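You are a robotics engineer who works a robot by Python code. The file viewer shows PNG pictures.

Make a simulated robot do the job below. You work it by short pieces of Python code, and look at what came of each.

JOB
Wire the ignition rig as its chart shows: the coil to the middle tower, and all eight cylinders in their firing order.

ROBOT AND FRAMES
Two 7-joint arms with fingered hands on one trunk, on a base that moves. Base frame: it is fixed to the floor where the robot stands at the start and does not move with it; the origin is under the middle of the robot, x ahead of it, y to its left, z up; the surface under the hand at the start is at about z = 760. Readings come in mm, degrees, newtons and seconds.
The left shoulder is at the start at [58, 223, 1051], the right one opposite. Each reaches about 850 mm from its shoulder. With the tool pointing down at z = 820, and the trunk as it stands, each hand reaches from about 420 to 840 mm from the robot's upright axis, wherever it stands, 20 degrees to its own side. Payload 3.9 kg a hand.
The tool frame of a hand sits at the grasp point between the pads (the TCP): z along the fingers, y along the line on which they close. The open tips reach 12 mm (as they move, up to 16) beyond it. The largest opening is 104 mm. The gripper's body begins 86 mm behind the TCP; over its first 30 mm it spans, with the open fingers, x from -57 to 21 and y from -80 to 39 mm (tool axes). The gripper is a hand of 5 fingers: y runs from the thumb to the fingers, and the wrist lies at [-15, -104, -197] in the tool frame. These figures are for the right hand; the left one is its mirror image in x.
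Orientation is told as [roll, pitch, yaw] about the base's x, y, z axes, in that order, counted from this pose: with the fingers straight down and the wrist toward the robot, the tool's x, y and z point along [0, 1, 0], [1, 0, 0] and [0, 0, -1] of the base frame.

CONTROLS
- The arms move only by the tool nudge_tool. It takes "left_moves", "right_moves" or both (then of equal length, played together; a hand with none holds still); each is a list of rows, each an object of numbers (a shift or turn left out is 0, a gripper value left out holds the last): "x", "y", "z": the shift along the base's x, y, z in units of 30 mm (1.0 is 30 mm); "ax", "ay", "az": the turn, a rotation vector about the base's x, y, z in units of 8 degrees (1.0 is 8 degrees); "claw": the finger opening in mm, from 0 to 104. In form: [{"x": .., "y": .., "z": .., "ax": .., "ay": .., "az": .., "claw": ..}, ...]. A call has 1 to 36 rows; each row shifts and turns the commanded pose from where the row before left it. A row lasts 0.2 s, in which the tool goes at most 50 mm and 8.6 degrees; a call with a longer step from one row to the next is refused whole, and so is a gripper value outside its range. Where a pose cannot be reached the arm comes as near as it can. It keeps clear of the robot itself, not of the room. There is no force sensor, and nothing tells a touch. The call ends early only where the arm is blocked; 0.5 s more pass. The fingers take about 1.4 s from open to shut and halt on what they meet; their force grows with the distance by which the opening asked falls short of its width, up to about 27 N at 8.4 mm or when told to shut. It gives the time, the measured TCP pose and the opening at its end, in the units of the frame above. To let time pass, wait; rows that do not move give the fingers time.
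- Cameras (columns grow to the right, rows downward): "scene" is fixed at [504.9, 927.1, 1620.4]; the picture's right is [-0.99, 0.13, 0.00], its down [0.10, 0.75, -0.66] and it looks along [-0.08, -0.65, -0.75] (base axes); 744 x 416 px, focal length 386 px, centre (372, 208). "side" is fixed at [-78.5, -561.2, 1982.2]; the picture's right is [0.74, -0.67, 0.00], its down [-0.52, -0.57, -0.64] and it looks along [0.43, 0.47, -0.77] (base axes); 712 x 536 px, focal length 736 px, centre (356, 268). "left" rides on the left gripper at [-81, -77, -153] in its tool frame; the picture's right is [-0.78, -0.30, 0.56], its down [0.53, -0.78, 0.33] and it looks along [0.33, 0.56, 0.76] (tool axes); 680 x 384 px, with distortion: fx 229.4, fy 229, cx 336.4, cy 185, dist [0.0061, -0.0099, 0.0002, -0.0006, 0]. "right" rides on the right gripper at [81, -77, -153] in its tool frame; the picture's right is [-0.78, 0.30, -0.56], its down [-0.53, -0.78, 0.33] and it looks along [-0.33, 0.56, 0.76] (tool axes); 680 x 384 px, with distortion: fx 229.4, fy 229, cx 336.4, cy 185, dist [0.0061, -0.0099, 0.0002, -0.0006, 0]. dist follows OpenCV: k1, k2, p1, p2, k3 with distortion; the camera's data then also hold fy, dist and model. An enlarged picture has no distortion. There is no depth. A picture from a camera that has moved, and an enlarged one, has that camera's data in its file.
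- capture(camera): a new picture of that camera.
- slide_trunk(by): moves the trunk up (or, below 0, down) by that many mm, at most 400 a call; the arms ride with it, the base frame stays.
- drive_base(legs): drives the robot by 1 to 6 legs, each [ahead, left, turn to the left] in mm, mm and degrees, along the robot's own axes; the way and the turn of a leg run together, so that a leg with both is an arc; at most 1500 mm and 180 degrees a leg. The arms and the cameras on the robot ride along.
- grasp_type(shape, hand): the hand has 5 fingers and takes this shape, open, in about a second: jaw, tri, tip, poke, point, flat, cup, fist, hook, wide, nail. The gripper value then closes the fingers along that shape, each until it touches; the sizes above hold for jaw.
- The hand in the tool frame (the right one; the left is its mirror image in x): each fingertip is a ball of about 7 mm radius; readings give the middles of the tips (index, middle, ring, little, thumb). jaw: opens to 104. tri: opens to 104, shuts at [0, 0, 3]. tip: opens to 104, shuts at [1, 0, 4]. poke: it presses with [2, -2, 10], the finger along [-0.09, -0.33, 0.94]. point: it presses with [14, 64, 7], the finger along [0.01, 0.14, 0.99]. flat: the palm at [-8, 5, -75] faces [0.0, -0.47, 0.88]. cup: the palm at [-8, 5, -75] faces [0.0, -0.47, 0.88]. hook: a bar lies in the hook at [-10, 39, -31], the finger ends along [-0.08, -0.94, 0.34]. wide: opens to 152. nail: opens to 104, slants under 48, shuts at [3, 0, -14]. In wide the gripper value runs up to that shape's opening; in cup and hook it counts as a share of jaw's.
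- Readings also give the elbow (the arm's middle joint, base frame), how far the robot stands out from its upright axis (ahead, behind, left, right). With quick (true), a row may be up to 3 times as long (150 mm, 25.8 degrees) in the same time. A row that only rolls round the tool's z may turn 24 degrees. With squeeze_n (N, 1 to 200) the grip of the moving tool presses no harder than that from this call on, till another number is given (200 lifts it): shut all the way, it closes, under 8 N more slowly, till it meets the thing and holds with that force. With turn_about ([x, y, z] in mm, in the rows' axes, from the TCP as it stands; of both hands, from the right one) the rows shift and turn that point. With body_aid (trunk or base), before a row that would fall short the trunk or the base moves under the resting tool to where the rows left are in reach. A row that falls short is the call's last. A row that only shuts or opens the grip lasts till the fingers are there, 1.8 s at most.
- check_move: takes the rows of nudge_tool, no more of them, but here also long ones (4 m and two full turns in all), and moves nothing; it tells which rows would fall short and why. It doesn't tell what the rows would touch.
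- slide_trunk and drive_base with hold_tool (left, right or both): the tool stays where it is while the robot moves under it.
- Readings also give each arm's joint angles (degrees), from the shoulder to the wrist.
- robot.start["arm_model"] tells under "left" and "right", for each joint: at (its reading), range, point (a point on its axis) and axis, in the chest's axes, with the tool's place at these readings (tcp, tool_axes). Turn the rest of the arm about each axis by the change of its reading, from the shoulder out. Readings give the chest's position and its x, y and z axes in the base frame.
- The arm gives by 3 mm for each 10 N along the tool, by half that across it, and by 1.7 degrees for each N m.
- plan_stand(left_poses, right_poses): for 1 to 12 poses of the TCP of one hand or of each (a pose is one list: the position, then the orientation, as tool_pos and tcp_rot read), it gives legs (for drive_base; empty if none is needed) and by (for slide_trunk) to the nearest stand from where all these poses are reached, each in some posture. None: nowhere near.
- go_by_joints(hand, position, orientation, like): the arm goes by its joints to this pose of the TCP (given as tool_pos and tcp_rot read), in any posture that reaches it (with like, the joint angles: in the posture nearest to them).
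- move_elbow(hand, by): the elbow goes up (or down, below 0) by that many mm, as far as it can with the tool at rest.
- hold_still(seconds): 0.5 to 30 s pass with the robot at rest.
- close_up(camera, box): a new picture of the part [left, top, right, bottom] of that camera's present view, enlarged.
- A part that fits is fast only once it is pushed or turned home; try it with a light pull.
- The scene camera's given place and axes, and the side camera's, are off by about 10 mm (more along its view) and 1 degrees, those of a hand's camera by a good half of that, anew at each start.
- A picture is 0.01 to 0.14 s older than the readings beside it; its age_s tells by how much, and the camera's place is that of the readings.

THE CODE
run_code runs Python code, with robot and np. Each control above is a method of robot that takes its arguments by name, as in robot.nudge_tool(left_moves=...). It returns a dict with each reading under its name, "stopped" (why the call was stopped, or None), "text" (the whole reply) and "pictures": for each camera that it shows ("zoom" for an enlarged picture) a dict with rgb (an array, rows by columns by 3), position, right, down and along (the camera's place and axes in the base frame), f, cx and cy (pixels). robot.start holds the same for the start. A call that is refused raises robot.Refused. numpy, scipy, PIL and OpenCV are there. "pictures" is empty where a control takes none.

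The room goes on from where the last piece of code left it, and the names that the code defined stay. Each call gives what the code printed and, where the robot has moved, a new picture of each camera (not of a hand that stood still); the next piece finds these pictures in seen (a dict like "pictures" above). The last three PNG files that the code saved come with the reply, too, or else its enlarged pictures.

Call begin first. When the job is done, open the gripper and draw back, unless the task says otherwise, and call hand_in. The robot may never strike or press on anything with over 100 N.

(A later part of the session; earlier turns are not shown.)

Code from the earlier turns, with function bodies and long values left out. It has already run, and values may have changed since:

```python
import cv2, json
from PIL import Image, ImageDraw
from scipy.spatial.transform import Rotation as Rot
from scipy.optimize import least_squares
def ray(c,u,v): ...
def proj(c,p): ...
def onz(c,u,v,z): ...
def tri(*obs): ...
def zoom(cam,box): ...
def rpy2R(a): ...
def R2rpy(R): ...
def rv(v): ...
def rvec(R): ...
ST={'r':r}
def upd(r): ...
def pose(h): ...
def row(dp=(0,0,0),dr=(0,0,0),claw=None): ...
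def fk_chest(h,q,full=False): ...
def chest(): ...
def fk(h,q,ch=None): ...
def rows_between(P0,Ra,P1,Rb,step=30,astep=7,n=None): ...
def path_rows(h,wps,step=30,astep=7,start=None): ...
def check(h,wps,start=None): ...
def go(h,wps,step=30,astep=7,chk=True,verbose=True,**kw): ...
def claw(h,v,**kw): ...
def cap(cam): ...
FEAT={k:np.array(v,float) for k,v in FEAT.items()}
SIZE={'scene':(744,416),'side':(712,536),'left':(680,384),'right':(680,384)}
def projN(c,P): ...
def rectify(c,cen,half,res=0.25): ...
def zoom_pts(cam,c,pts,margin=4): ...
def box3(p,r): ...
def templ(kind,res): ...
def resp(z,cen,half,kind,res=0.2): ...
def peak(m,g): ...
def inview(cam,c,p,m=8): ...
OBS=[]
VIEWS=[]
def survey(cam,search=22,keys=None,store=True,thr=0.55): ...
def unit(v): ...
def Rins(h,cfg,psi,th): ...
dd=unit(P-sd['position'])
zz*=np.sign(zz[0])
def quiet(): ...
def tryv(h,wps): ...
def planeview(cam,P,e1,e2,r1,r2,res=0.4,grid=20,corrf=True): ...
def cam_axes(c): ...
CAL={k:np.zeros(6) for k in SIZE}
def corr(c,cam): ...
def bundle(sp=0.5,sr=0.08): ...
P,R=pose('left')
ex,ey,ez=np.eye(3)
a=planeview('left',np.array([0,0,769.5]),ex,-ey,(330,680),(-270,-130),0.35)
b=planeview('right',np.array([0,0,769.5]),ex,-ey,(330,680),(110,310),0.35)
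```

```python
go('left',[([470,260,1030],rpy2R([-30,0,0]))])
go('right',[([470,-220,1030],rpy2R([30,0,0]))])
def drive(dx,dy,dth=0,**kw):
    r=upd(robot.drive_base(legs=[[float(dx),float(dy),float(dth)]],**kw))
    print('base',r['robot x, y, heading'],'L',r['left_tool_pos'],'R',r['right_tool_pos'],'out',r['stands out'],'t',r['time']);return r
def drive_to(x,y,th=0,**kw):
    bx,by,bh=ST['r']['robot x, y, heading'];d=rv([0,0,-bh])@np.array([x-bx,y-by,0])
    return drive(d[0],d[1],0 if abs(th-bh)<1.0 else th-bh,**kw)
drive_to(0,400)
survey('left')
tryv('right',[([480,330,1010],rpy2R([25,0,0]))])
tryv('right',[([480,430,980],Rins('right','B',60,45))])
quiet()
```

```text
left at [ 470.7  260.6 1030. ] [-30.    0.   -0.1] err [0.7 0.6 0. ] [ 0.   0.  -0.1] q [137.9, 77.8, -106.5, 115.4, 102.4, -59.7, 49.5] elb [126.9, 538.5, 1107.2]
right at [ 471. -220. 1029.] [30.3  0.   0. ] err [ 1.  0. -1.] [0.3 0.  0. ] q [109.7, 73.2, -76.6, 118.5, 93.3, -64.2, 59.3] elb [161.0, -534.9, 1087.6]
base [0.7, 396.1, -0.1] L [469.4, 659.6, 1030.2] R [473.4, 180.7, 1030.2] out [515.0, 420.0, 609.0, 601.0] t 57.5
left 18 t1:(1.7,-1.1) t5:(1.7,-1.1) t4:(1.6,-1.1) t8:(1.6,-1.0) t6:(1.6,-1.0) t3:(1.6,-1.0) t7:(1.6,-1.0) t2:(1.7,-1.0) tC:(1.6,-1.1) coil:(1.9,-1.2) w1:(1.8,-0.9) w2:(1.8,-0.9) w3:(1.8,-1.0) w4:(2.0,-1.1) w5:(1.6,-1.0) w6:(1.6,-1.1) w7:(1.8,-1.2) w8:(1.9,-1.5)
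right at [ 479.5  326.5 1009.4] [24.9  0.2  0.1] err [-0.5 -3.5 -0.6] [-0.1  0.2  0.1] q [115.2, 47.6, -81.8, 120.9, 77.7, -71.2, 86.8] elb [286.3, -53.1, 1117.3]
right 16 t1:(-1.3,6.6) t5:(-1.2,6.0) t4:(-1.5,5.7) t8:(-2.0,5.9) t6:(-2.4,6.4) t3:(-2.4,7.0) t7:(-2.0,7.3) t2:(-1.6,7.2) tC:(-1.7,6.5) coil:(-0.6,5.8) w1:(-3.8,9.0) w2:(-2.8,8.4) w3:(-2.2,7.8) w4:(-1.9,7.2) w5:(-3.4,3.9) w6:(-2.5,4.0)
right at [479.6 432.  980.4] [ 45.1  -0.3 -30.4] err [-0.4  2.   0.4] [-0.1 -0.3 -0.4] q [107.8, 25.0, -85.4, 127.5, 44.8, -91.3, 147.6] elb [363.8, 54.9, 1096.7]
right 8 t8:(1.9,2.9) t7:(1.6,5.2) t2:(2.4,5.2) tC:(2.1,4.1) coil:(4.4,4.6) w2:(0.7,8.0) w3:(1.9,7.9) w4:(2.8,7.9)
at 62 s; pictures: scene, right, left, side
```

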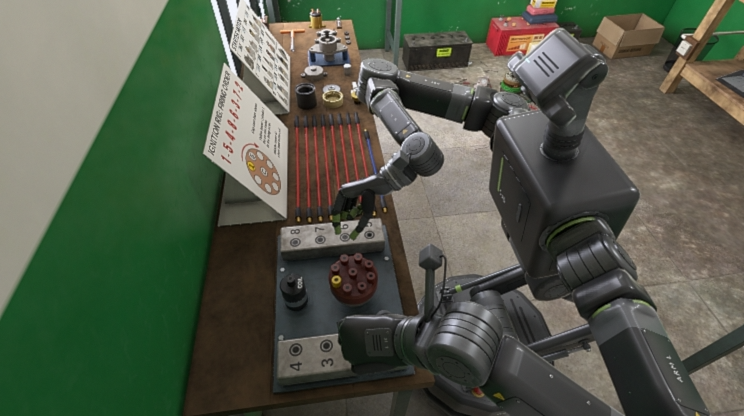

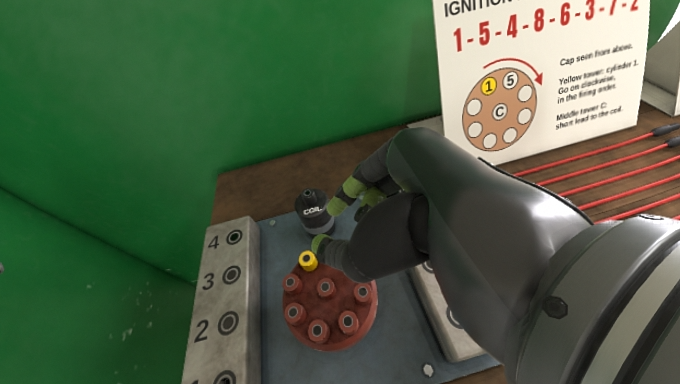

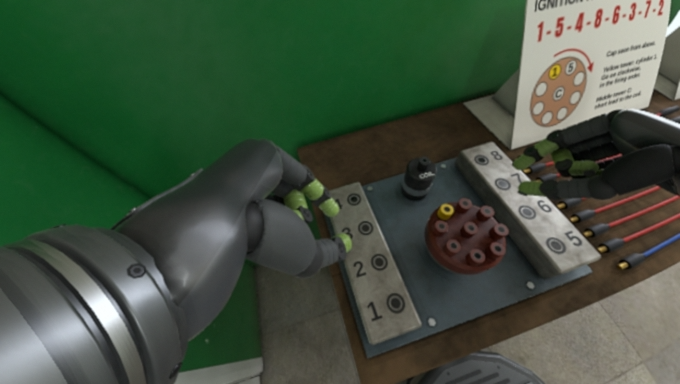

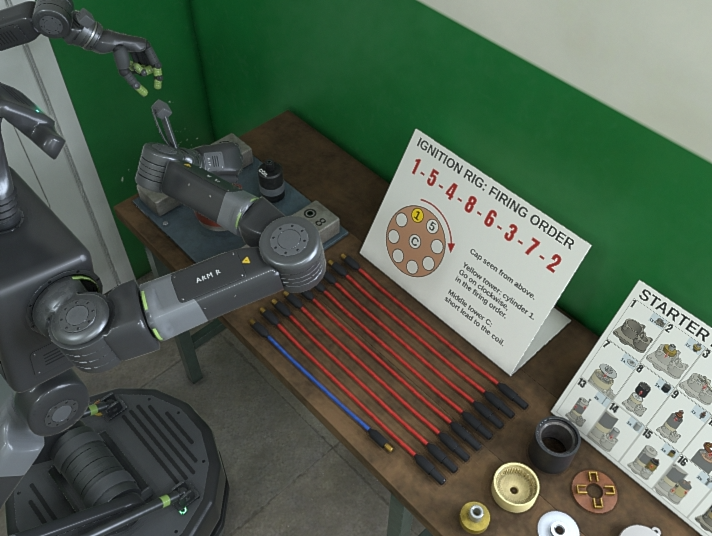

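```python
tryv('right',[([520,380,980],Rins('right','B',20,45))])
tryv('right',[([500,360,1000],rpy2R([20,0,10])),([520,400,1000],rpy2R([0,0,25]))])
tryv('right',[([520,400,1010],Rins('right','A',0,50))])
tryv('right',[([540,380,960],Rins('right','A',25,35))])
bundle(0.8,0.07)
quiet()
```

```text
NOT OK right hand would fall short: row 1 (row 1: joint 6, 7 at its end (1 is at the shoulder); short by 5.0 mm and 3.0 degrees; another posture of the arm reaches the last pose; with body_aid the robot looks for a place from which the rows are in reach)
right fingertips at the last pose, as now bent (base frame): [[530.0, 366.0, 978.0], [482.0, 370.0, 1007.0], [465.0, 366.0, 1002.0], [453.0, 363.0, 998.0], [517.0, 396.0, 978.0]]
unreachable
right at [ 520.8  400.1 1000.9] [ 0.2  0.3 25.1] err [0.8 0.1 0.9] [0.1 0.4 0.1] q [118.8, 25.3, -87.0, 100.4, 80.2, -74.8, 53.9] elb [344.6, 51.6, 1150.2]
right 17 t1:(-4.9,4.6) t5:(-5.0,4.3) t4:(-5.3,4.2) t8:(-5.7,4.3) t6:(-5.8,4.8) t3:(-5.6,5.2) t7:(-5.2,5.3) t2:(-4.9,5.0) tC:(-5.3,4.7) coil:(-4.7,3.8) w1:(-5.6,6.0) w2:(-5.2,5.2) w3:(-5.0,4.4) w4:(-5.0,3.6) w5:(-7.3,2.9) w6:(-6.7,2.6) w7:(-6.2,2.4)
right at [ 519.   400.2 1009.9] [-40.    0.2  89.9] err [-1.   0.2 -0.1] [-0.2  0.  -0.1] q [117.5, 35.1, -88.8, 112.6, 78.1, -50.4, -15.5] elb [325.0, 2.0, 1138.4]
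right 17 t1:(-8.7,-5.6) t5:(-9.0,-4.9) t4:(-8.9,-4.1) t8:(-8.4,-3.6) t6:(-7.8,-3.6) t3:(-7.4,-4.3) t7:(-7.6,-5.1) t2:(-8.1,-5.6) tC:(-8.2,-4.6) coil:(-10.6,-6.8) w1:(-5.6,-6.4) w2:(-6.6,-7.5) w3:(-7.7,-8.6) w4:(-8.9,-9.6) w6:(-9.7,-3.1) w7:(-10.2,-4.1) w8:(-10.8,-5.0)
right at [541.  378.5 959.2] [-55.4  -0.4 114.8] err [ 1.  -1.5 -0.8] [ 0.5 -0.2 -0.2] q [101.3, 46.3, -86.5, 111.3, 96.7, -30.7, -71.4] elb [299.7, -48.2, 1061.7]
right 15 t1:(-7.0,-13.1) t5:(-7.4,-11.7) t4:(-6.9,-10.5) t8:(-5.9,-10.1) t6:(-4.8,-10.7) t3:(-4.3,-12.0) t7:(-4.9,-13.3) t2:(-5.9,-13.6) tC:(-5.9,-11.8) coil:(-10.5,-13.7) w1:(-2.2,-13.1) w4:(-7.1,-15.8) w6:(-7.4,-6.3) w7:(-8.5,-7.2) w8:(-9.7,-8.1)
rms 0.03336490289048557 max 0.2790750875092597 feat sd [0.44 0.37 0.63]
scene [ 7.04 -1.73 -3.46 -0.01  0.67 -0.06] sd [1.   1.02 1.72 0.06 0.06 0.04]
side [-3.78  5.69 -1.68  0.08  0.57  0.31] sd [1.29 1.41 3.29 0.05 0.04 0.06]
left [ 2.39  0.91 -9.22 -0.13 -0.1  -0.18] sd [0.42 0.41 0.84 0.04 0.04 0.06]
right [ 2.84  6.13  5.15  0.79  0.36 -0.05] sd [0.53 0.44 0.84 0.05 0.04 0.06]
[[ 0.39 -0.25  0.36  0.03  0.01 -0.04]
 [ 0.13 -0.85  0.2  -0.03 -0.1  -0.02]
 [ 0.44 -0.76 -0.78  0.01 -0.01 -0.05]
 [-0.4   0.29  1.68 -0.05 -0.04  0.06]
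 [ 0.68 -1.52 -0.21 -0.05 -0.01 -0.04]
 [ 0.24  1.31  0.2   0.02  0.03  0.01]
 [-0.36 -0.57 -0.45  0.    0.02  0.01]
 [ 0.03  0.13 -0.75 -0.01 -0.    0.  ]
 [-1.12  0.58 -0.23  0.01  0.07  0.02]
 [-0.43  0.36  0.35 -0.02  0.03 -0.05]
 [-1.1   0.11  0.19 -0.   -0.03  0.01]
 [ 0.77  0.18 -0.01  0.03  0.09  0.02]
 [ 0.23  0.25  0.41  0.04 -0.05  0.07]
 [ 0.32  0.49 -0.59  0.   -0.   -0.02]]
{'w1': [415.0, 601.4, 814.6], 'w2': [479.2, 601.4, 814.7], 'w3': [543.4, 601.3, 814.7], 'w4': [607.6, 601.3, 814.7], 'w5': [414.8, 320.5, 814.4], 'w6': [479.0, 320.4, 814.4], 'w7': [543.2, 320.4, 814.4], 'w8': [607.5, 320.4, 814.5], 't1': [510.0, 477.0, 869.8], 't5': [510.0, 444.7, 869.8], 't4': [487.2, 421.9, 869.8], 't8': [454.9, 421.9, 869.8], 't6': [432.1, 444.8, 869.8], 't3': [432.1, 477.0, 869.9], 't7': [455.0, 499.8, 869.9], 't2': [487.2, 499.8, 869.9], 'tC': [471.0, 460.9, 869.8], 'coil': [611.5, 460.8, 869.8]}
at 69 s; pictures: scene, right, side
```

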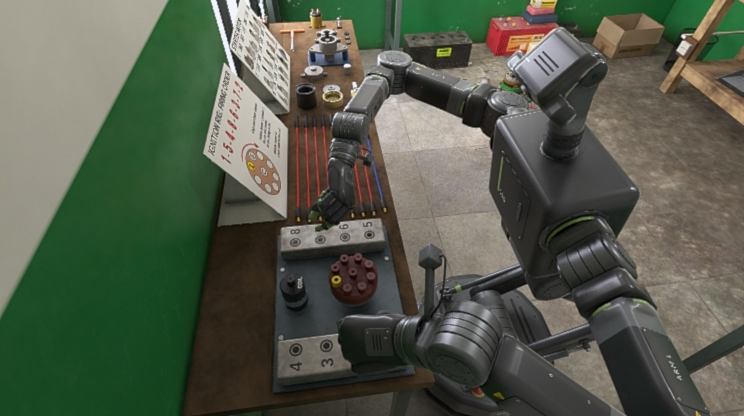

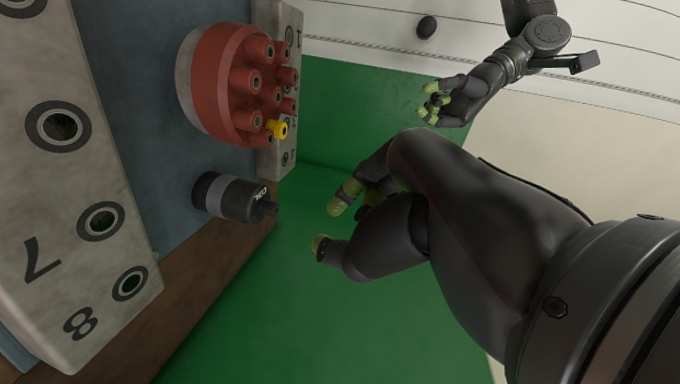

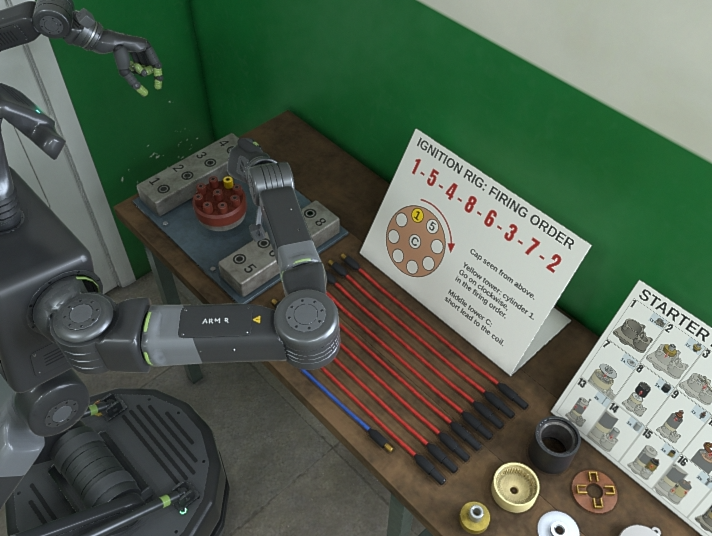

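```python
go('right',[([500,300,1030],Rins('right','A',0,50)),([470,130,1030],rpy2R([20,0,0]))])
drive_to(-80,-220)
def Rpick(h,cfg,adir,th):
    a=np.array([np.cos(np.radians(adir)),np.sin(np.radians(adir)),0]);t=np.radians(th)
    z=a*np.sin(t)-ez*np.cos(t);xa=a*np.cos(t)+ez*np.sin(t)
    x=xa if (h=='right')==(cfg=='A') else -xa
    return np.stack([x,np.cross(z,x),z],1)
def atool(h,cfg,th):
    t=np.radians(th);return np.array([(1 if (h=='right')==(cfg=='A') else -1)*np.cos(t),0,np.sin(t)])
Rp=Rpick('left','A',-90,35);print(R2rpy(Rp))
print(check('left',[([383,-228,900],Rp),([383,-228,771],Rp)]))
print(ST['r']['text'])
```

```text
right at [ 471.7  131.5 1028.8] [20.2 -0.1  0.3] err [ 1.7  1.5 -1.2] [ 0.2 -0.1  0.3] q [123.2, 74.9, -87.3, 116.3, 94.0, -70.8, 51.2] elb [151.5, -138.9, 1100.9]
base [-77.2, -214.6, 0.4] L [391.9, 49.6, 1030.3] R [394.4, -476.8, 1029.6] out [514.0, 422.0, 610.0, 601.0] t 77.2
[-35.   0.   0.]
(True, 'every row is in reach\nleft fingertips at the last pose, as now bent (base frame): [[399.0, -231.0, 769.0], [379.0, -194.0, 805.0], [376.0, -176.0, 802.0], [375.0, -163.0, 801.0], [366.0, -230.0, 769.0]]')
time: 77.2
left_tool_pos: [391.9, 49.6, 1030.3]
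left_tcp_rot: [-30.1, 0.0, 0.9]
left_opening: 19.4
left_shape: tip
left_fingertips: [[-0.8, 15.8, 4.2], [9.8, -3.2, -47.2], [24.7, -7.0, -54.8], [35.7, -8.1, -62.0], [0.1, -17.1, 3.6]]
left_joint angles: [137.8, 77.8, -106.4, 115.7, 101.9, -59.9, 50.4]
left_elbow: [49.2, 325.9, 1106.9]
right_tool_pos: [394.4, -476.8, 1029.6]
right_tcp_rot: [20.2, 0.0, 0.6]
right_opening: 18.6
right_shape: tip
right_fingertips: [[1.0, 16.1, 4.0], [-9.5, -4.7, -47.0], [-24.9, -6.9, -56.0], [-36.2, -8.0, -61.8], [-0.1, -16.4, 3.4]]
right_joint angles: [123.2, 74.9, -87.2, 116.3, 94.0, -70.8, 51.2]
right_elbow: [80.1, -750.7, 1102.5]
trunk travel left (down, up): [-180.0, 211.0]
robot x, y, heading: [-77.2, -214.6, 0.4]
stands out: [514.0, 422.0, 610.0, 601.0]
chest position: [-58.0, -213.7, 1062.8]
chest axes: [[0.9871, 0.007, -0.1601], [-0.0073, 1.0, -0.0011], [0.1601, 0.0022, 0.9871]]
at 77 s; pictures: scene, right, left, side
```

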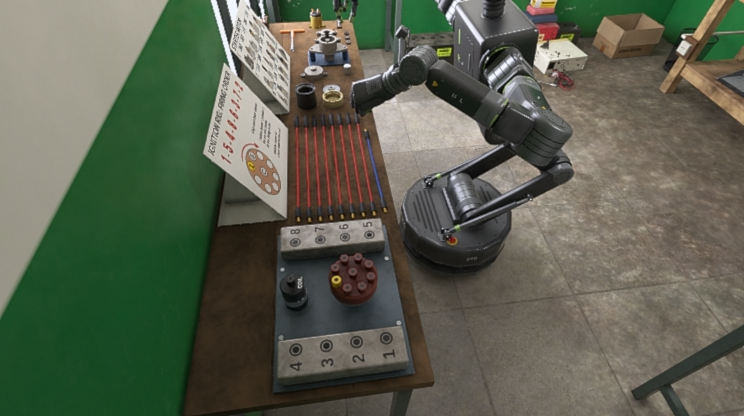

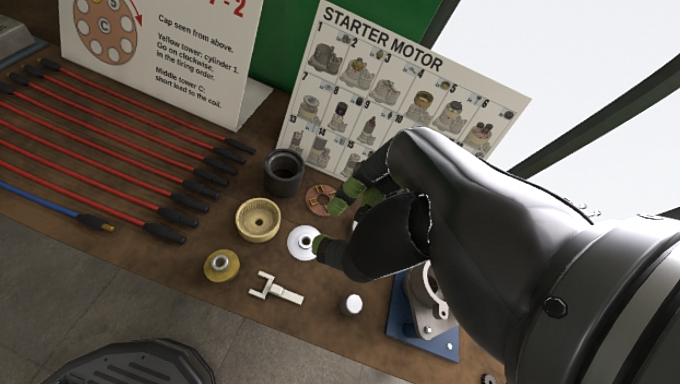

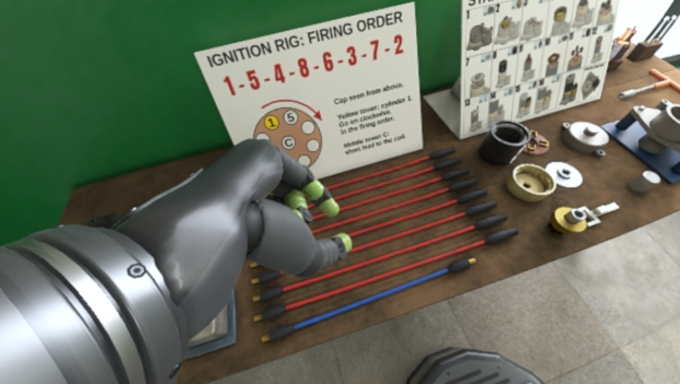

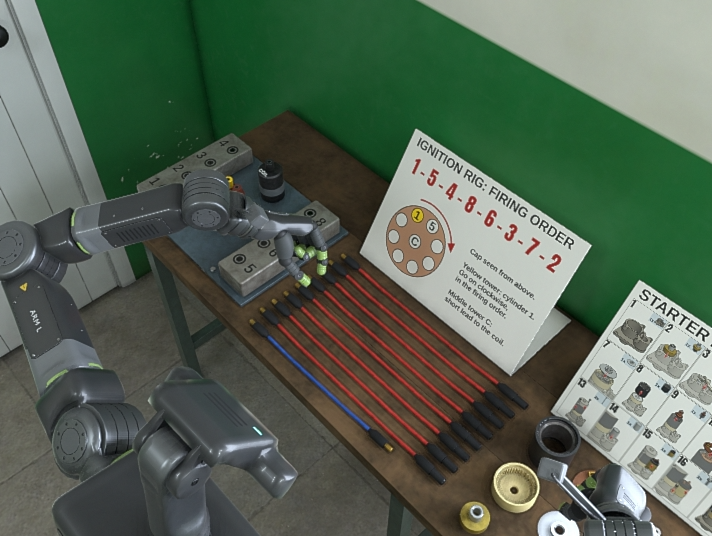

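```python
PROF={'pin':dict(rb=8.5,rp=4.0,L=15.5),'plug':dict(rb=8.5,rp=7.0,L=28.0)}
def boot_pts(p,a,kind,C,smin=-29,smax=99):
    pr=PROF[kind];v=C-p;va=v@a;vp=v-va*a;d=np.linalg.norm(vp);e1=vp/d;e2=np.cross(a,e1)
    S=[];G=[];Rr=[];T=[]
    def side(ss,r):
        b=np.arccos(r/d)
        for sg in(1,-1):
            for s in ss: S.append(s);G.append(sg*b);Rr.append(r);T.append(0)
    def arc(s,r,gs):
        for g in gs: S.append(s);G.append(g);Rr.append(r);T.append(1)
    side(np.arange(smin,-0.9,1.5),pr['rb'])
    hid=np.sqrt(pr['rb']**2-pr['rp']**2)*max(0,-va)/d
    side(np.arange(hid+1,min(pr['L']-1.5,smax),1.2),pr['rp'])
    if smax>pr['L']:
        gs=np.radians(np.linspace(-55,55,9));arc(pr['L']-(0.5 if kind=='pin' else 0.3),pr['rp']-0.2,gs if va<pr['L'] else np.pi+gs)
    if kind=='pin':
        if va<0: arc(0,pr['rb'],np.radians(np.linspace(-65,65,13)))
        else: arc(0,pr['rb'],np.pi+np.radians([-65,-55,-45,-37,37,45,55,65]))
    S,G,Rr,T=map(np.array,(S,G,Rr,T))
    rad=np.cos(G)[:,None]*e1+np.sin(G)[:,None]*e2
    X=p+S[:,None]*a+Rr[:,None]*rad
    tan=np.where(T[:,None]==0,a,np.cross(a,rad))
    return X,tan
def samp(im,uv): return cv2.remap(im,(uv[...,0]-0.5).astype(np.float32),(uv[...,1]-0.5).astype(np.float32),cv2.INTER_LINEAR,borderMode=cv2.BORDER_REPLICATE)
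def uvn(c,X,tan):
    u=projN(c,X);t=projN(c,X+0.1*tan)-u;t/=np.linalg.norm(t,axis=-1,keepdims=True)+1e-9
    return u,np.stack([-t[...,1],t[...,0]],-1)
def perp(a):
    u=unit(np.cross(a,ez if abs(a[2])<0.9 else ex));return u,np.cross(a,u)
def fit_boot(views,p0,a0,kind,sd=(3,3,3,6,6),smin=-29,smax=99,frame=None,coarse=True,seed=0):
    """params: shift along (u,v,a) and tilt toward u,v (deg); sd = prior spreads"""
    p0=np.asarray(p0,float);a0=unit(a0);u,v=frame or perp(a0);sd=np.array(sd,float);piv=-18
    def mk(x):
        a=unit(a0+np.radians(x[3])*u+np.radians(x[4])*v);return p0+piv*a0+x[0]*u+x[1]*v+x[2]*a0-piv*a,a
    sc_=[c['f']/((p0-c['position'])@c['along']) for c in views]
    base=[np.sqrt(c['rgb'].astype(np.float32))*16 for c in views]
    x=np.zeros(5);rng=np.random.default_rng(seed)
    if coarse:
        s=sd.copy()
        for blur,n in [(0.9,700),(0.7,400),(0.5,300),(0.35,200)]:
            ims=[cv2.GaussianBlur(b,(0,0),max(0.7,blur*k)) for b,k in zip(base,sc_)]
            pop=x+rng.normal(size=(n,5))*s;pop[0]=x;tot=np.zeros(n);p,a=mk(x)
            PA=[mk(q) for q in pop];Pp=np.array([q[0] for q in PA]);Aa=np.array([q[1] for q in PA])
            Rm=Rot.from_rotvec(np.cross(a,Aa)).as_matrix()
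            for c,im,k in zip(views,ims,sc_):
                X,tan=boot_pts(p,a,kind,c['position'],smin,smax)
                Xs=Pp[:,None]+np.einsum('nij,mj->nmi',Rm,X-p);uu=projN(c,Xs);_,nn=uvn(c,X,tan);h=max(0.7,blur*k)
                g=np.linalg.norm(samp(im,uu+h*nn)-samp(im,uu-h*nn),axis=-1)
                tot+=np.tanh(g/30).sum(1)
            tot-=0.5*((pop/sd)**2).sum(1);el=pop[np.argsort(-tot)[:10]];x=el[:3].mean(0);s=np.maximum(el.std(0)*1.2,np.minimum(sd,[0.5,0.5,0.5,1.2,1.2]))
    ims=[cv2.GaussianBlur(b,(0,0),0.9) for b in base]
    for win in(1.0,0.6,0.45):
        p,a=mk(x);dat=[]
        for c,im,k in zip(views,ims,sc_):
            X,tan=boot_pts(p,a,kind,c['position'],smin,smax);uu,nn=uvn(c,X,tan)
            w=max(win*k,1.6);ts=np.arange(-w-1,w+1.01,0.25)
            pr=samp(im,uu[:,None]+ts[None,:,None]*nn[:,None]);g=np.linalg.norm(pr[:,4:]-pr[:,:-4],axis=-1);tt=ts[2:-2]
            j=g.argmax(1);gm=g.max(1);ok=(j>0)&(j<g.shape[1]-1)&(gm>5)
            dat.append((c,X[ok]-p,uu[ok]+tt[j[ok]][:,None]*nn[ok],nn[ok],k,np.tanh(gm[ok]/12),len(X)))
        def f(q):
            p2,a2=mk(q);Rm=Rot.from_rotvec(np.cross(a,a2)).as_matrix()
            return np.concatenate([((projN(c,p2+dX@Rm.T)-tg)*nn).sum(1)/k*wt/0.15 for c,dX,tg,nn,k,wt,_ in dat]+[q/sd])
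        s=least_squares(f,x,loss='soft_l1');x=s.x
    res=f(x)[:-5]*0.15;p,a=mk(x)
    info=f"n={[ (len(d[1]),d[6]) for d in dat]} rms={res.std():.2f} x={x.round(1)}"
    return p,a,info
def overlay(c,p,a,kind,smin=-29,smax=99,extra=(),size=340,half=40):
    im=np.ascontiguousarray(c['rgb']).copy();k=c['f']/((p-c['position'])@c['along']);cen=projN(c,p-5*a)
    s=size/(2*half*k)
    # upright: world z up in the picture where possible
    up=projN(c,p+ez)-projN(c,p);ang=np.arctan2(up[0],-up[1]) if np.linalg.norm(up)>0.35*k else 0
    M=s*np.array([[np.cos(ang),np.sin(ang)],[-np.sin(ang),np.cos(ang)]]);t=size/2-M@cen
    out=cv2.warpAffine(im,np.c_[M,t+M@[0.5,0.5]-0.5],(size,size),flags=cv2.INTER_LINEAR)
    out=(255*(out/255.)**0.75).astype(np.uint8)
    X,_=boot_pts(p,a,kind,c['position'],smin,smax)
    for q in projN(c,X)@M.T+t: cv2.circle(out,(int(q[0]),int(q[1])),1,(0,255,0),-1)
    for e in extra:
        for q in projN(c,np.atleast_2d(e))@M.T+t: cv2.circle(out,(int(q[0]),int(q[1])),1,(0,255,255),-1)
    return out
def look(cam,p,r=32):
    c=corr(cap(cam),cam);p=np.asarray(p,float)
    if not inview(cam,c,p,0): print(cam,'not in view');return None
    k=c['f']/((p-c['position'])@c['along']);u=projN(c,p);W_,H_=SIZE[cam]
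    hh=max(2*r*k*1.25,H_/7);w=hh*W_/H_
    l=np.clip(u[0]-w/2,0,max(0,W_-w));t=np.clip(u[1]-hh/2,0,max(0,H_-hh))
    return corr(zoom(cam,[l,t,min(W_,l+w),min(H_,t+hh)]),cam)
def show(ims,name='a.png',cols=3):
    ims=[i for i in ims if i is not None];h=max(i.shape[0] for i in ims);w=max(i.shape[1] for i in ims)
    cols=min(cols,len(ims));rows_=-(-len(ims)//cols);o=np.zeros((rows_*h,cols*w,3),np.uint8)
    for n,i in enumerate(ims): o[n//cols*h:n//cols*h+i.shape[0],n%cols*w:n%cols*w+i.shape[1]]=i
    Image.fromarray(o).save(name)
go('left',[([400,-200,900],Rp),([380,-228,820],Rp)])
claw('left',26)
p0=np.array([381,-252,768.5]);vs=[look(c,p0,40) for c in ['left','right','side']]
p,a,info=fit_boot(vs,p0,-ey,'plug');print(p,a*100,info)
show([overlay(c,p,a,'plug',half=45) for c in vs])
```

```text
left at [ 380.8 -228.7  819.5] [-34.6   0.    0.2] err [ 0.8 -0.7 -0.5] [0.4 0.  0.2] q [101.1, 35.9, -109.4, 124.8, 30.8, -51.6, 125.9] elb [253.8, 184.2, 1060.6]
[ 388.4 -257.4  761.9] [  2.1 -99.8  -6.5] n=[(66, 89), (62, 91), (87, 91)] rms=0.14 x=[-7.   5.4  5.4 -1.2  3.8]
at 81 s; pictures: scene, left, side, a.png
```

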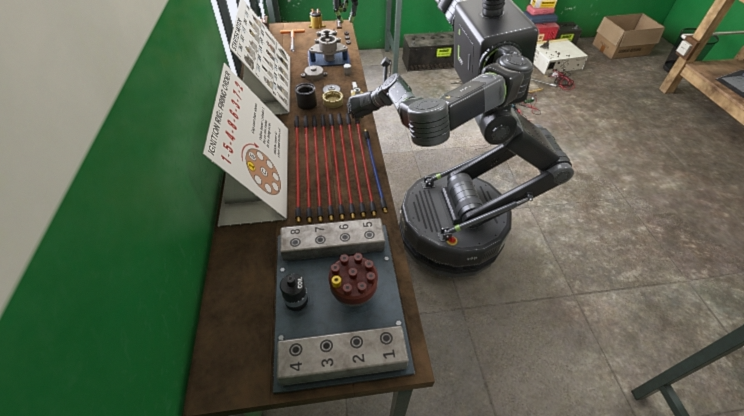

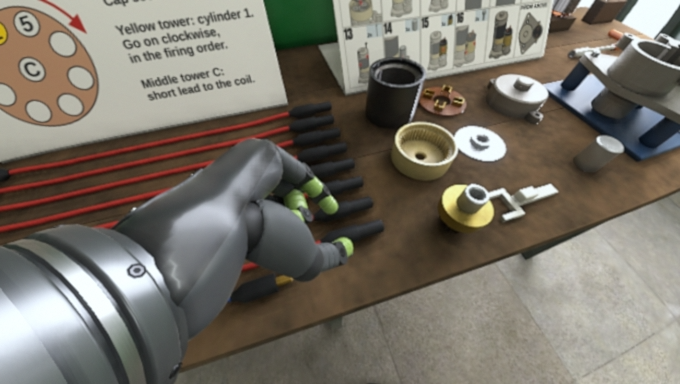

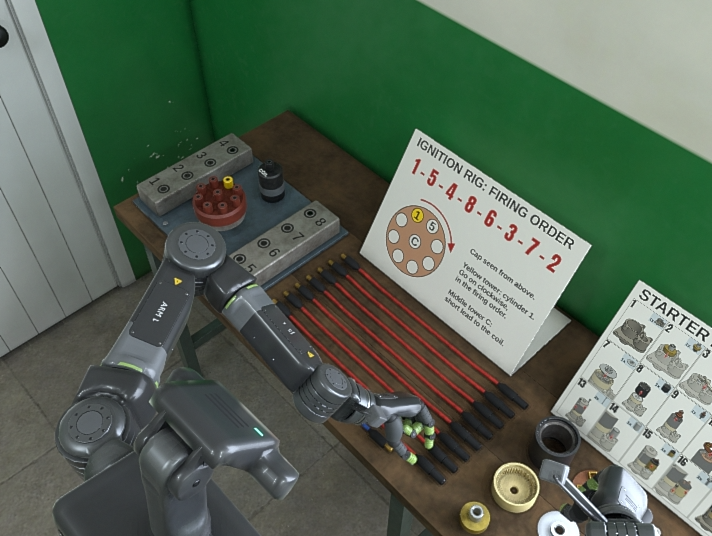

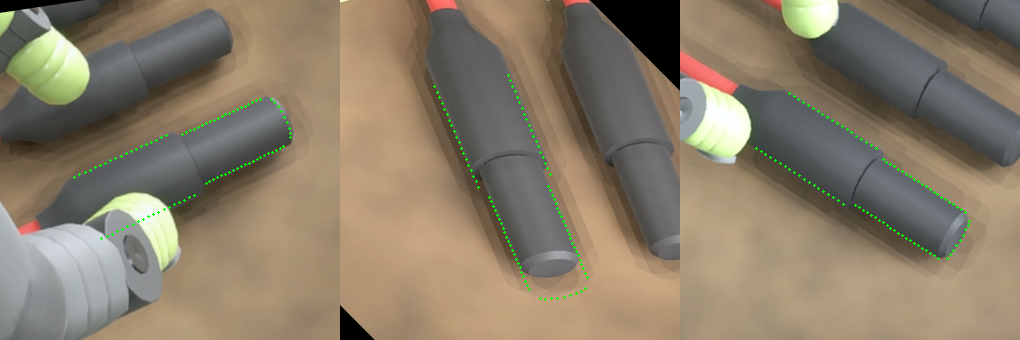

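```python
def fit_table(c,p0,adir,kind,sd=(4,5,8)):
    a0=np.array([np.cos(np.radians(adir)),np.sin(np.radians(adir)),0]);u=np.cross(a0,ez)
    return fit_boot([c],[p0[0],p0[1],768.3],a0,kind,sd=(sd[0],0.05,sd[1],sd[2],0.3),frame=(u,ez))
ims=[]
for c in vs:
    p,a,info=fit_table(c,[383,-252],-90,'plug');print(p,a*100,info);ims.append(overlay(c,p,a,'plug',half=45))
show(ims)
```

```text
[ 393.2 -251.8  768.3] [  3.3 -99.9   0. ] n=[(30, 89)] rms=0.22 x=[-9.6 -0.  -0.2 -1.9  0. ]
[ 387.4 -254.2  768.3] [   0.4 -100.     0.1] n=[(91, 91)] rms=0.15 x=[-4.4  0.   2.2 -0.2  0.1]
[ 385.9 -258.8  768.3] [  -0.4 -100.     0.1] n=[(88, 91)] rms=0.10 x=[-2.9  0.   6.8  0.2  0. ]
at 81 s; pictures: a.png
```

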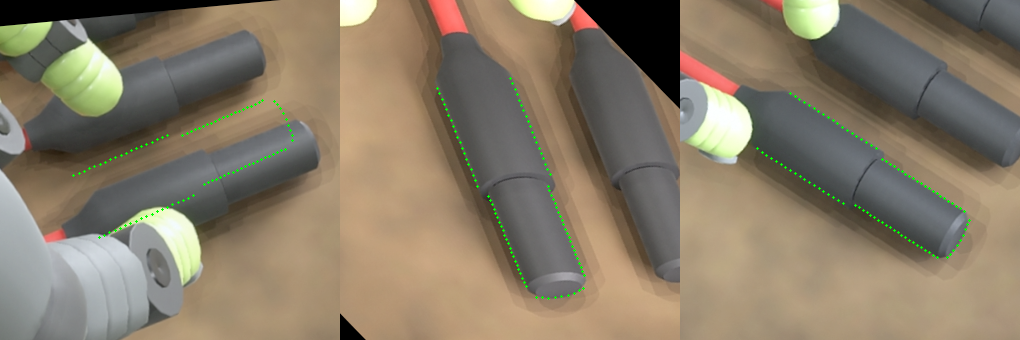

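```python
def likeness(rgb):
    f=rgb.astype(np.float32);m=f.mean(2);s=lambda a:1/(1+np.exp(-np.clip(a,-30,30)))
    chroma=(f.max(2)-f.min(2))/(m+15)
    boot=s((0.2-chroma)/0.035)*s((115-m)/10)
    rg=(f[...,1]+3)/(f[...,0]+3);bg=(f[...,2]+3)/(f[...,1]+3)
    brass=s((rg-0.62)/0.04)*s((0.98-rg)/0.02)*s((0.62-bg)/0.05)
    return np.stack([boot,brass],-1).astype(np.float32)
def inner_pts(p,a,kind,C,smin,smax):
    pr=PROF[kind];v=C-p;va=v@a;vp=v-va*a;d=np.linalg.norm(vp);e1=vp/d;e2=np.cross(a,e1);X=[];ch=[];w=[]
    hid=pr['rb']*max(0,-va)/d
    for s in np.arange(smin,-1,2.5):
        for o,ww in[(-7,1),(-3,.5),(3,.5),(7,1),(-10.5,-.7),(10.5,-.7)]: X.append(p+s*a+o*e2);ch.append(0);w.append(ww)
    for s in np.arange(hid+1.5,min(pr['L']-1,smax),2):
        r=pr['rp']
        for o,ww in[(-r+1.2,1),(0,1),(r-1.2,1),(-r-1.5,-.7),(r+1.5,-.7)]: X.append(p+s*a+o*e2);ch.append(int(kind=='pin'));w.append(ww)
    return np.array(X),np.array(ch),np.array(w)
def fit_boot(views,p0,a0,kind,sd=(3,3,3,6,6),smin=-29,smax=99,frame=None,coarse=True,seed=0):
    p0=np.asarray(p0,float);a0=unit(a0);u,v=frame or perp(a0);sd=np.array(sd,float);piv=-18
    def mk(x):
        a=unit(a0+np.radians(x[3])*u+np.radians(x[4])*v);return p0+piv*a0+x[0]*u+x[1]*v+x[2]*a0-piv*a,a
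    sc_=[c['f']/((p0-c['position'])@c['along']) for c in views]
    base=[np.sqrt(c['rgb'].astype(np.float32))*16 for c in views]
    lk=[likeness(c['rgb']) for c in views]
    x=np.zeros(5);rng=np.random.default_rng(seed)
    if coarse:
        s=sd.copy()
        for blur,n in [(0.9,1500),(0.7,500),(0.5,300),(0.35,200)]:
            ims=[cv2.GaussianBlur(b,(0,0),max(0.7,blur*k)) for b,k in zip(base,sc_)]
            pop=x+rng.normal(size=(n,5))*s;pop[0]=x;tot=np.zeros(n);p,a=mk(x)
            PA=[mk(q) for q in pop];Pp=np.array([q[0] for q in PA]);Aa=np.array([q[1] for q in PA])
            Rm=Rot.from_rotvec(np.cross(a,Aa)).as_matrix()
            for c,im,k,l in zip(views,ims,sc_,lk):
                X,tan=boot_pts(p,a,kind,c['position'],smin,smax)
                Xs=Pp[:,None]+np.einsum('nij,mj->nmi',Rm,X-p);uu=projN(c,Xs);_,nn=uvn(c,X,tan);h=max(0.7,blur*k)
                g=np.linalg.norm(samp(im,uu+h*nn)-samp(im,uu-h*nn),axis=-1)
                tot+=np.tanh(g/30).sum(1)
                X,ch,w=inner_pts(p,a,kind,c['position'],smin,smax)
                L=samp(cv2.GaussianBlur(l,(0,0),max(0.7,blur*k)),projN(c,Pp[:,None]+np.einsum('nij,mj->nmi',Rm,X-p)))
                tot+=0.6*(np.where(ch==0,L[...,0],L[...,1])*w).sum(1)
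            tot-=0.5*((pop/sd)**2).sum(1);el=pop[np.argsort(-tot)[:10]];x=el[0];s=np.maximum(el.std(0)*1.2,np.minimum(sd,[0.5,0.5,0.5,1.2,1.2]))
    ims=[cv2.GaussianBlur(b,(0,0),0.9) for b in base]
    for win in(1.0,0.6,0.45):
        p,a=mk(x);dat=[]
        for c,im,k in zip(views,ims,sc_):
            X,tan=boot_pts(p,a,kind,c['position'],smin,smax);uu,nn=uvn(c,X,tan)
            w=max(win*k,1.6);ts=np.arange(-w-1,w+1.01,0.25)
            pr=samp(im,uu[:,None]+ts[None,:,None]*nn[:,None]);g=np.linalg.norm(pr[:,4:]-pr[:,:-4],axis=-1);tt=ts[2:-2]
            j=g.argmax(1);gm=g.max(1);ok=(j>0)&(j<g.shape[1]-1)&(gm>4)
            dat.append((c,X[ok]-p,uu[ok]+tt[j[ok]][:,None]*nn[ok],nn[ok],k,np.tanh(gm[ok]/12),len(X)))
        def f(q):
            p2,a2=mk(q);Rm=Rot.from_rotvec(np.cross(a,a2)).as_matrix()
            return np.concatenate([((projN(c,p2+dX@Rm.T)-tg)*nn).sum(1)/k*wt/0.15 for c,dX,tg,nn,k,wt,_ in dat]+[q/sd])
        s=least_squares(f,x,loss='soft_l1');x=s.x
    res=f(x)[:-5]*0.15;p,a=mk(x)
    info=f"n={[ (len(d[1]),d[6]) for d in dat]} rms={res.std():.2f} x={x.round(1)}"
    return p,a,info
PROF['plug']['L']=26.0
ims=[]
for c in vs:
    p,a,info=fit_table(c,[383,-252],-90,'plug');print(p,a*100,info);ims.append(overlay(c,p,a,'plug',half=45))
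show(ims)
```

```text
[ 385.7 -256.9  768.3] [  -0.3 -100.    -0. ] n=[(72, 85)] rms=0.10 x=[-2.7  0.   4.9  0.2 -0. ]
[ 387.4 -256.2  768.3] [   0.4 -100.     0.1] n=[(87, 87)] rms=0.15 x=[-4.3  0.   4.2 -0.2  0. ]
[ 385.9 -260.8  768.3] [  -0.4 -100.     0.1] n=[(87, 87)] rms=0.10 x=[-2.9  0.   8.8  0.2  0. ]
at 81 s; pictures: a.png
```

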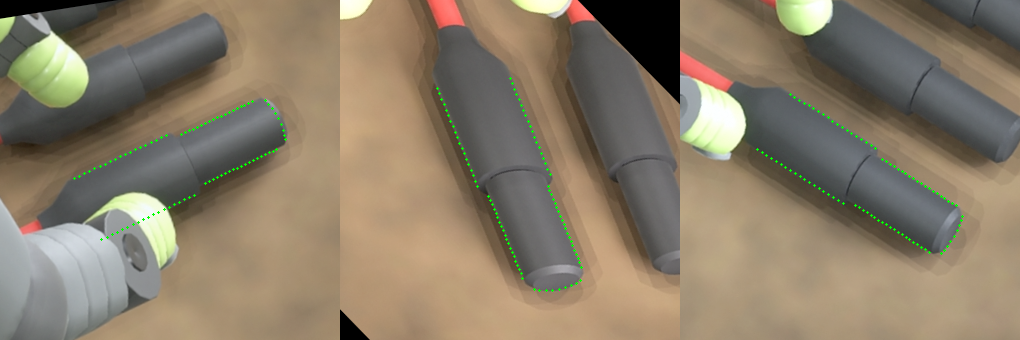

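```python
PROF['plug']['L']=28.0
def rel(h,dp=(0,0,0),dr=(0,0,0),step=15,astep=5,about=None,claw_=None,verbose=False,**kw):
    dp=np.asarray(dp,float);dr=np.asarray(dr,float)
    n=max(1,int(np.ceil(max(np.linalg.norm(dp)/step,np.linalg.norm(dr)/astep))))
    if about is not None: kw['turn_about']=[float(v) for v in about]
    rows=[row(dp/n,dr/n,claw_) for i in range(n)]
    for i in range(0,n,36):
        r=upd(robot.nudge_tool(**{h+'_moves':rows[i:i+36]},**kw))
        if r.get('stopped'): raise RuntimeError('stopped '+r['text'][:300])
    if verbose: print(h,r[h+'_tool_pos'],r[h+'_tcp_rot'],r[h+'_opening'])
    return r
def crop(c,p,half=45,size=340,extra=()):
    im=np.ascontiguousarray(c['rgb']);p=np.asarray(p,float);k=c['f']/((p-c['position'])@c['along']);cen=projN(c,p);s=size/(2*half*k)
    up=projN(c,p+ez)-cen;ang=np.arctan2(up[0],-up[1]) if np.linalg.norm(up)>0.35*k else 0
    M=s*np.array([[np.cos(ang),np.sin(ang)],[-np.sin(ang),np.cos(ang)]]);t=size/2-M@cen
    out=cv2.warpAffine(im,np.c_[M,t+M@[0.5,0.5]-0.5],(size,size),flags=cv2.INTER_LINEAR if s>0.7 else cv2.INTER_AREA)
    out=(255*(out/255.)**0.75).astype(np.uint8)
    for e in extra:
        for q in projN(c,np.atleast_2d(e))@M.T+t: cv2.circle(out,(int(q[0]),int(q[1])),1,(0,255,255),-1)
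    return out
def peek(p,cams,half=45,size=340,name='a.png',cols=3):
    o=[]
    for cam in cams:
        c=look(cam,p,half)
        if c is not None: o.append(crop(c,p,half,size))
    show(o,name,cols)
p,a,info=fit_table(vs[0],[385,-255],-90,'plug');print(p,a)
claw('left',21)
g=p-21*a;T=g-3.5*Rp[:,2]+[-1.2,0,0]
d=T-pose('left')[0];print(d)
rel('left',[d[0],d[1],-25],rvec(Rp@pose('left')[1].T))
rel('left',[0,0,d[2]+25],step=6,verbose=True)
print(T,ST['r']['left_fingertips'])
peek(g,['left','right','side'])
```

```text
[ 385.7 -255.9  768.3] [-0. -1. -0.]
[  3.7  -4.  -48.2]
left [384.5, -234.4, 774.8] [-35.3, -0.2, 0.1] 23.0
[ 384.5 -232.9  771.2] [[-0.6, 17.8, 3.6], [9.8, -3.2, -47.2], [25.3, -6.9, -55.6], [36.4, -8.3, -61.5], [0.2, -18.2, 3.2]]
at 85 s; pictures: scene, left, side, a.png
```

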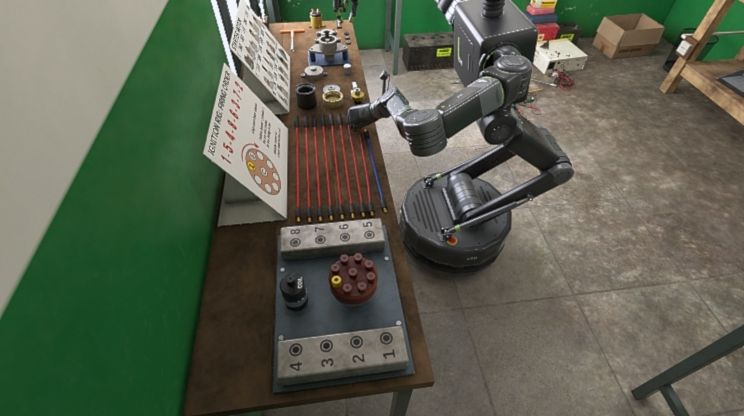

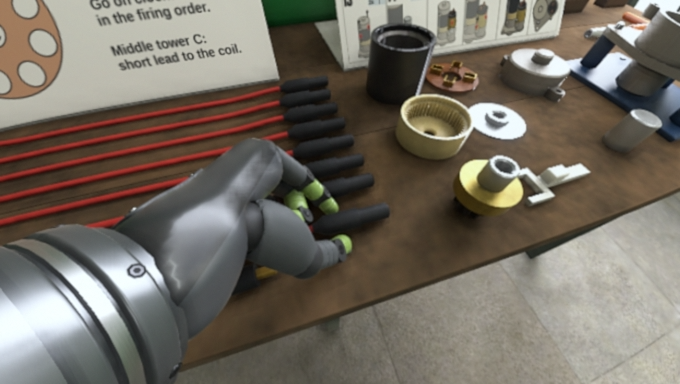

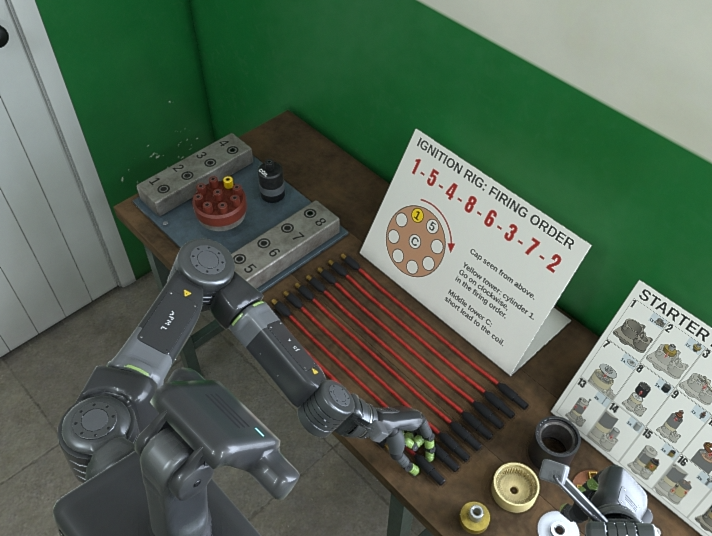

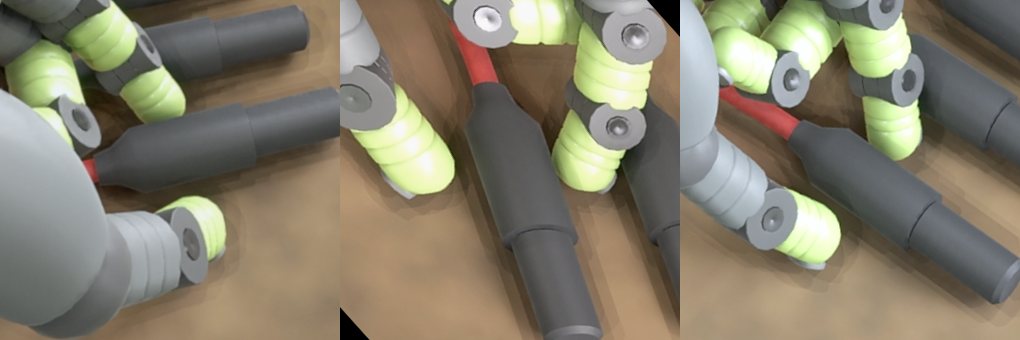

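```python
for dz in [2,2,2,-2,-2,-2]:
    rel('left',[0,0,dz],verbose=True)
c=look('left',g,40)
for x0 in [386,417]:
    p2,a2,info=fit_table(c,[x0,-255],-90,'plug',sd=(2,3,4));print(p2,a2*100,info)
peek(g,['right','scene'],35,450)
```

```text
left [382.9, -233.1, 774.0] [-35.2, 0.2, 0.0] 21.0
left [382.5, -232.5, 775.1] [-35.2, 0.1, 0.0] 21.1
left [383.5, -232.6, 777.7] [-35.2, 0.1, 0.0] 21.1
left [385.3, -232.2, 776.0] [-35.2, 0.2, 0.0] 21.2
left [383.5, -233.0, 773.8] [-35.2, 0.2, 0.0] 21.2
left [383.3, -232.0, 772.2] [-35.2, 0.2, 0.0] 21.2
[ 381.  -256.1  768.3] [ -4.7 -99.9  -0.2] n=[(78, 89)] rms=0.14 x=[ 4.2  0.   1.1  2.7 -0.1]
[ 422.1 -256.1  768.3] [  -0.7 -100.    -0.1] n=[(76, 89)] rms=0.14 x=[-5.2  0.   1.1  0.4 -0. ]
at 88 s; pictures: scene, left, side, a.png
```

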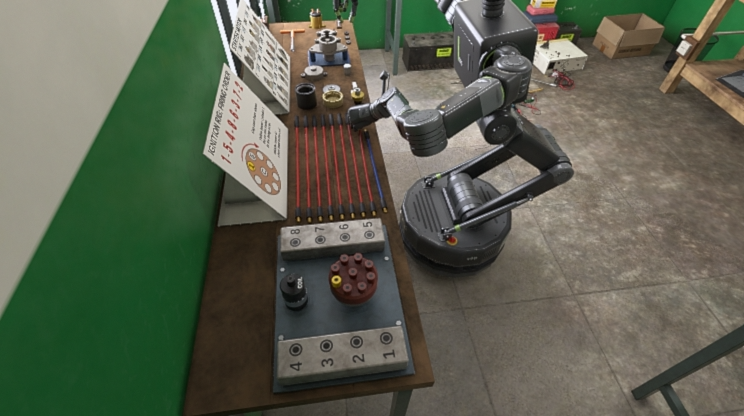

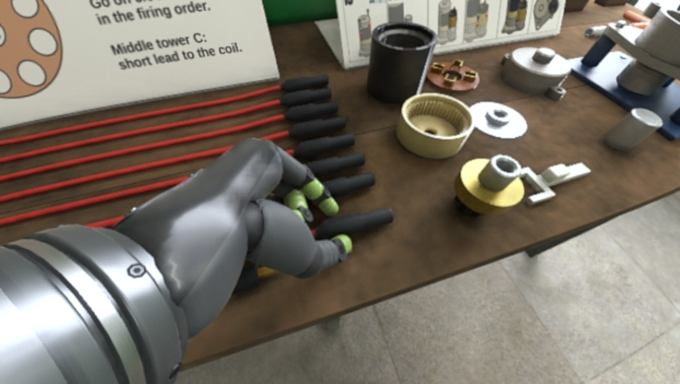

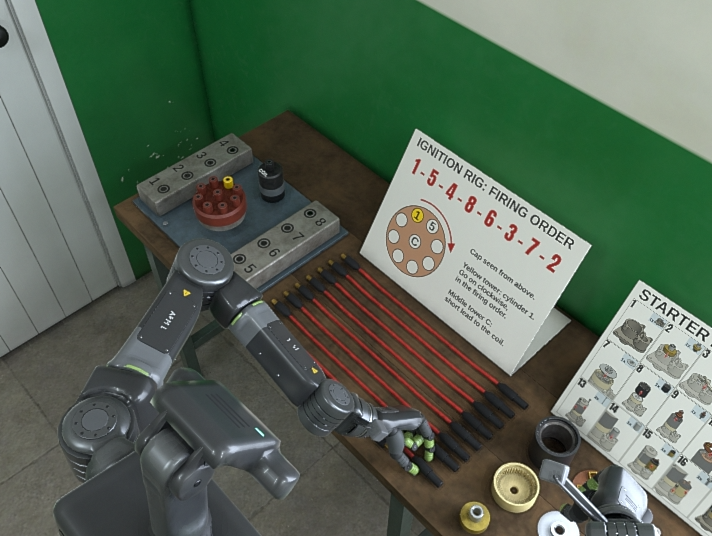

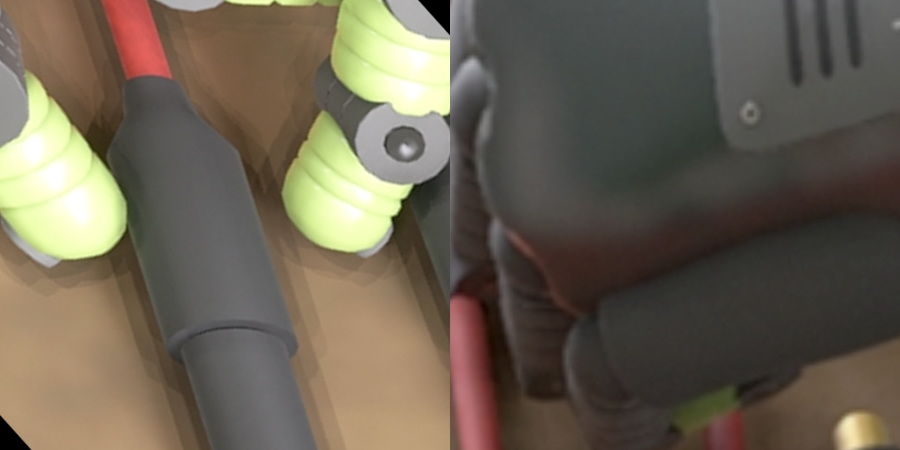

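```python
rel('left',[-1,0,-1],verbose=True)
print(claw('left',0),ST['r']['left_fingertips'])
rel('left',[0,0,40],step=10,verbose=True)
def inhand(h,cfg,th,kind,cams,s_grip=-21,sd=None,guess=None,name='a.png',smin=-29):
    P,R=pose(h)
    if guess is None:
        at=atool(h,cfg,th);pt=np.array([0,0,3.5])-s_grip*at
    else: pt,at=guess
    p0=P+R@pt;a0=R@at;vs=[look(c,p0,36) for c in cams];vs=[v for v in vs if v is not None]
    u=R[:,1]-(R[:,1]@a0)*a0;u=unit(u);v=np.cross(a0,u)
    p,a,info=fit_boot(vs,p0,a0,kind,sd=sd or ((0.3,3,4,0.5,10) if len(vs)==1 else (1,3,4,3,10)),frame=(u,v),smin=smin)
    pt=R.T@(p-P);at=R.T@a
    print('shoulder',p,'axis',a*100,'| tool',pt,'th',round(float(np.degrees(np.arctan2(at[2],abs(at[0])))),1),'ay',round(float(np.degrees(at[1])),1),info)
    if name: show([overlay(c,p,a,kind,half=42,smin=smin) for c in vs],name)
    return pt,at
G={}
G['left']=inhand('left','A',35,'plug',['left'])
peek(pose('left')[0],['right','side'],70,name='b.png')
```

```text
left [383.2, -232.2, 772.0] [-35.2, 0.2, 0.0] 21.2
13.8 [[-2.0, 13.0, 3.7], [8.9, -2.9, -53.0], [25.0, -7.1, -60.6], [35.2, -7.9, -67.5], [-0.9, -14.7, 1.7]]
left [382.4, -232.2, 811.2] [-35.2, 0.1, 0.0] 13.8
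shoulder [ 379.8 -257.2  810.9] axis [ -0.1 -99.5  -9.8] | tool [-20.3  -2.6  14.6] th 40.8 ay -0.0 n=[(77, 87)] rms=0.12 x=[-2.6  4.3  2.1 -0.  -5.8]
at 91 s; pictures: scene, left, side, a.png, b.png
```

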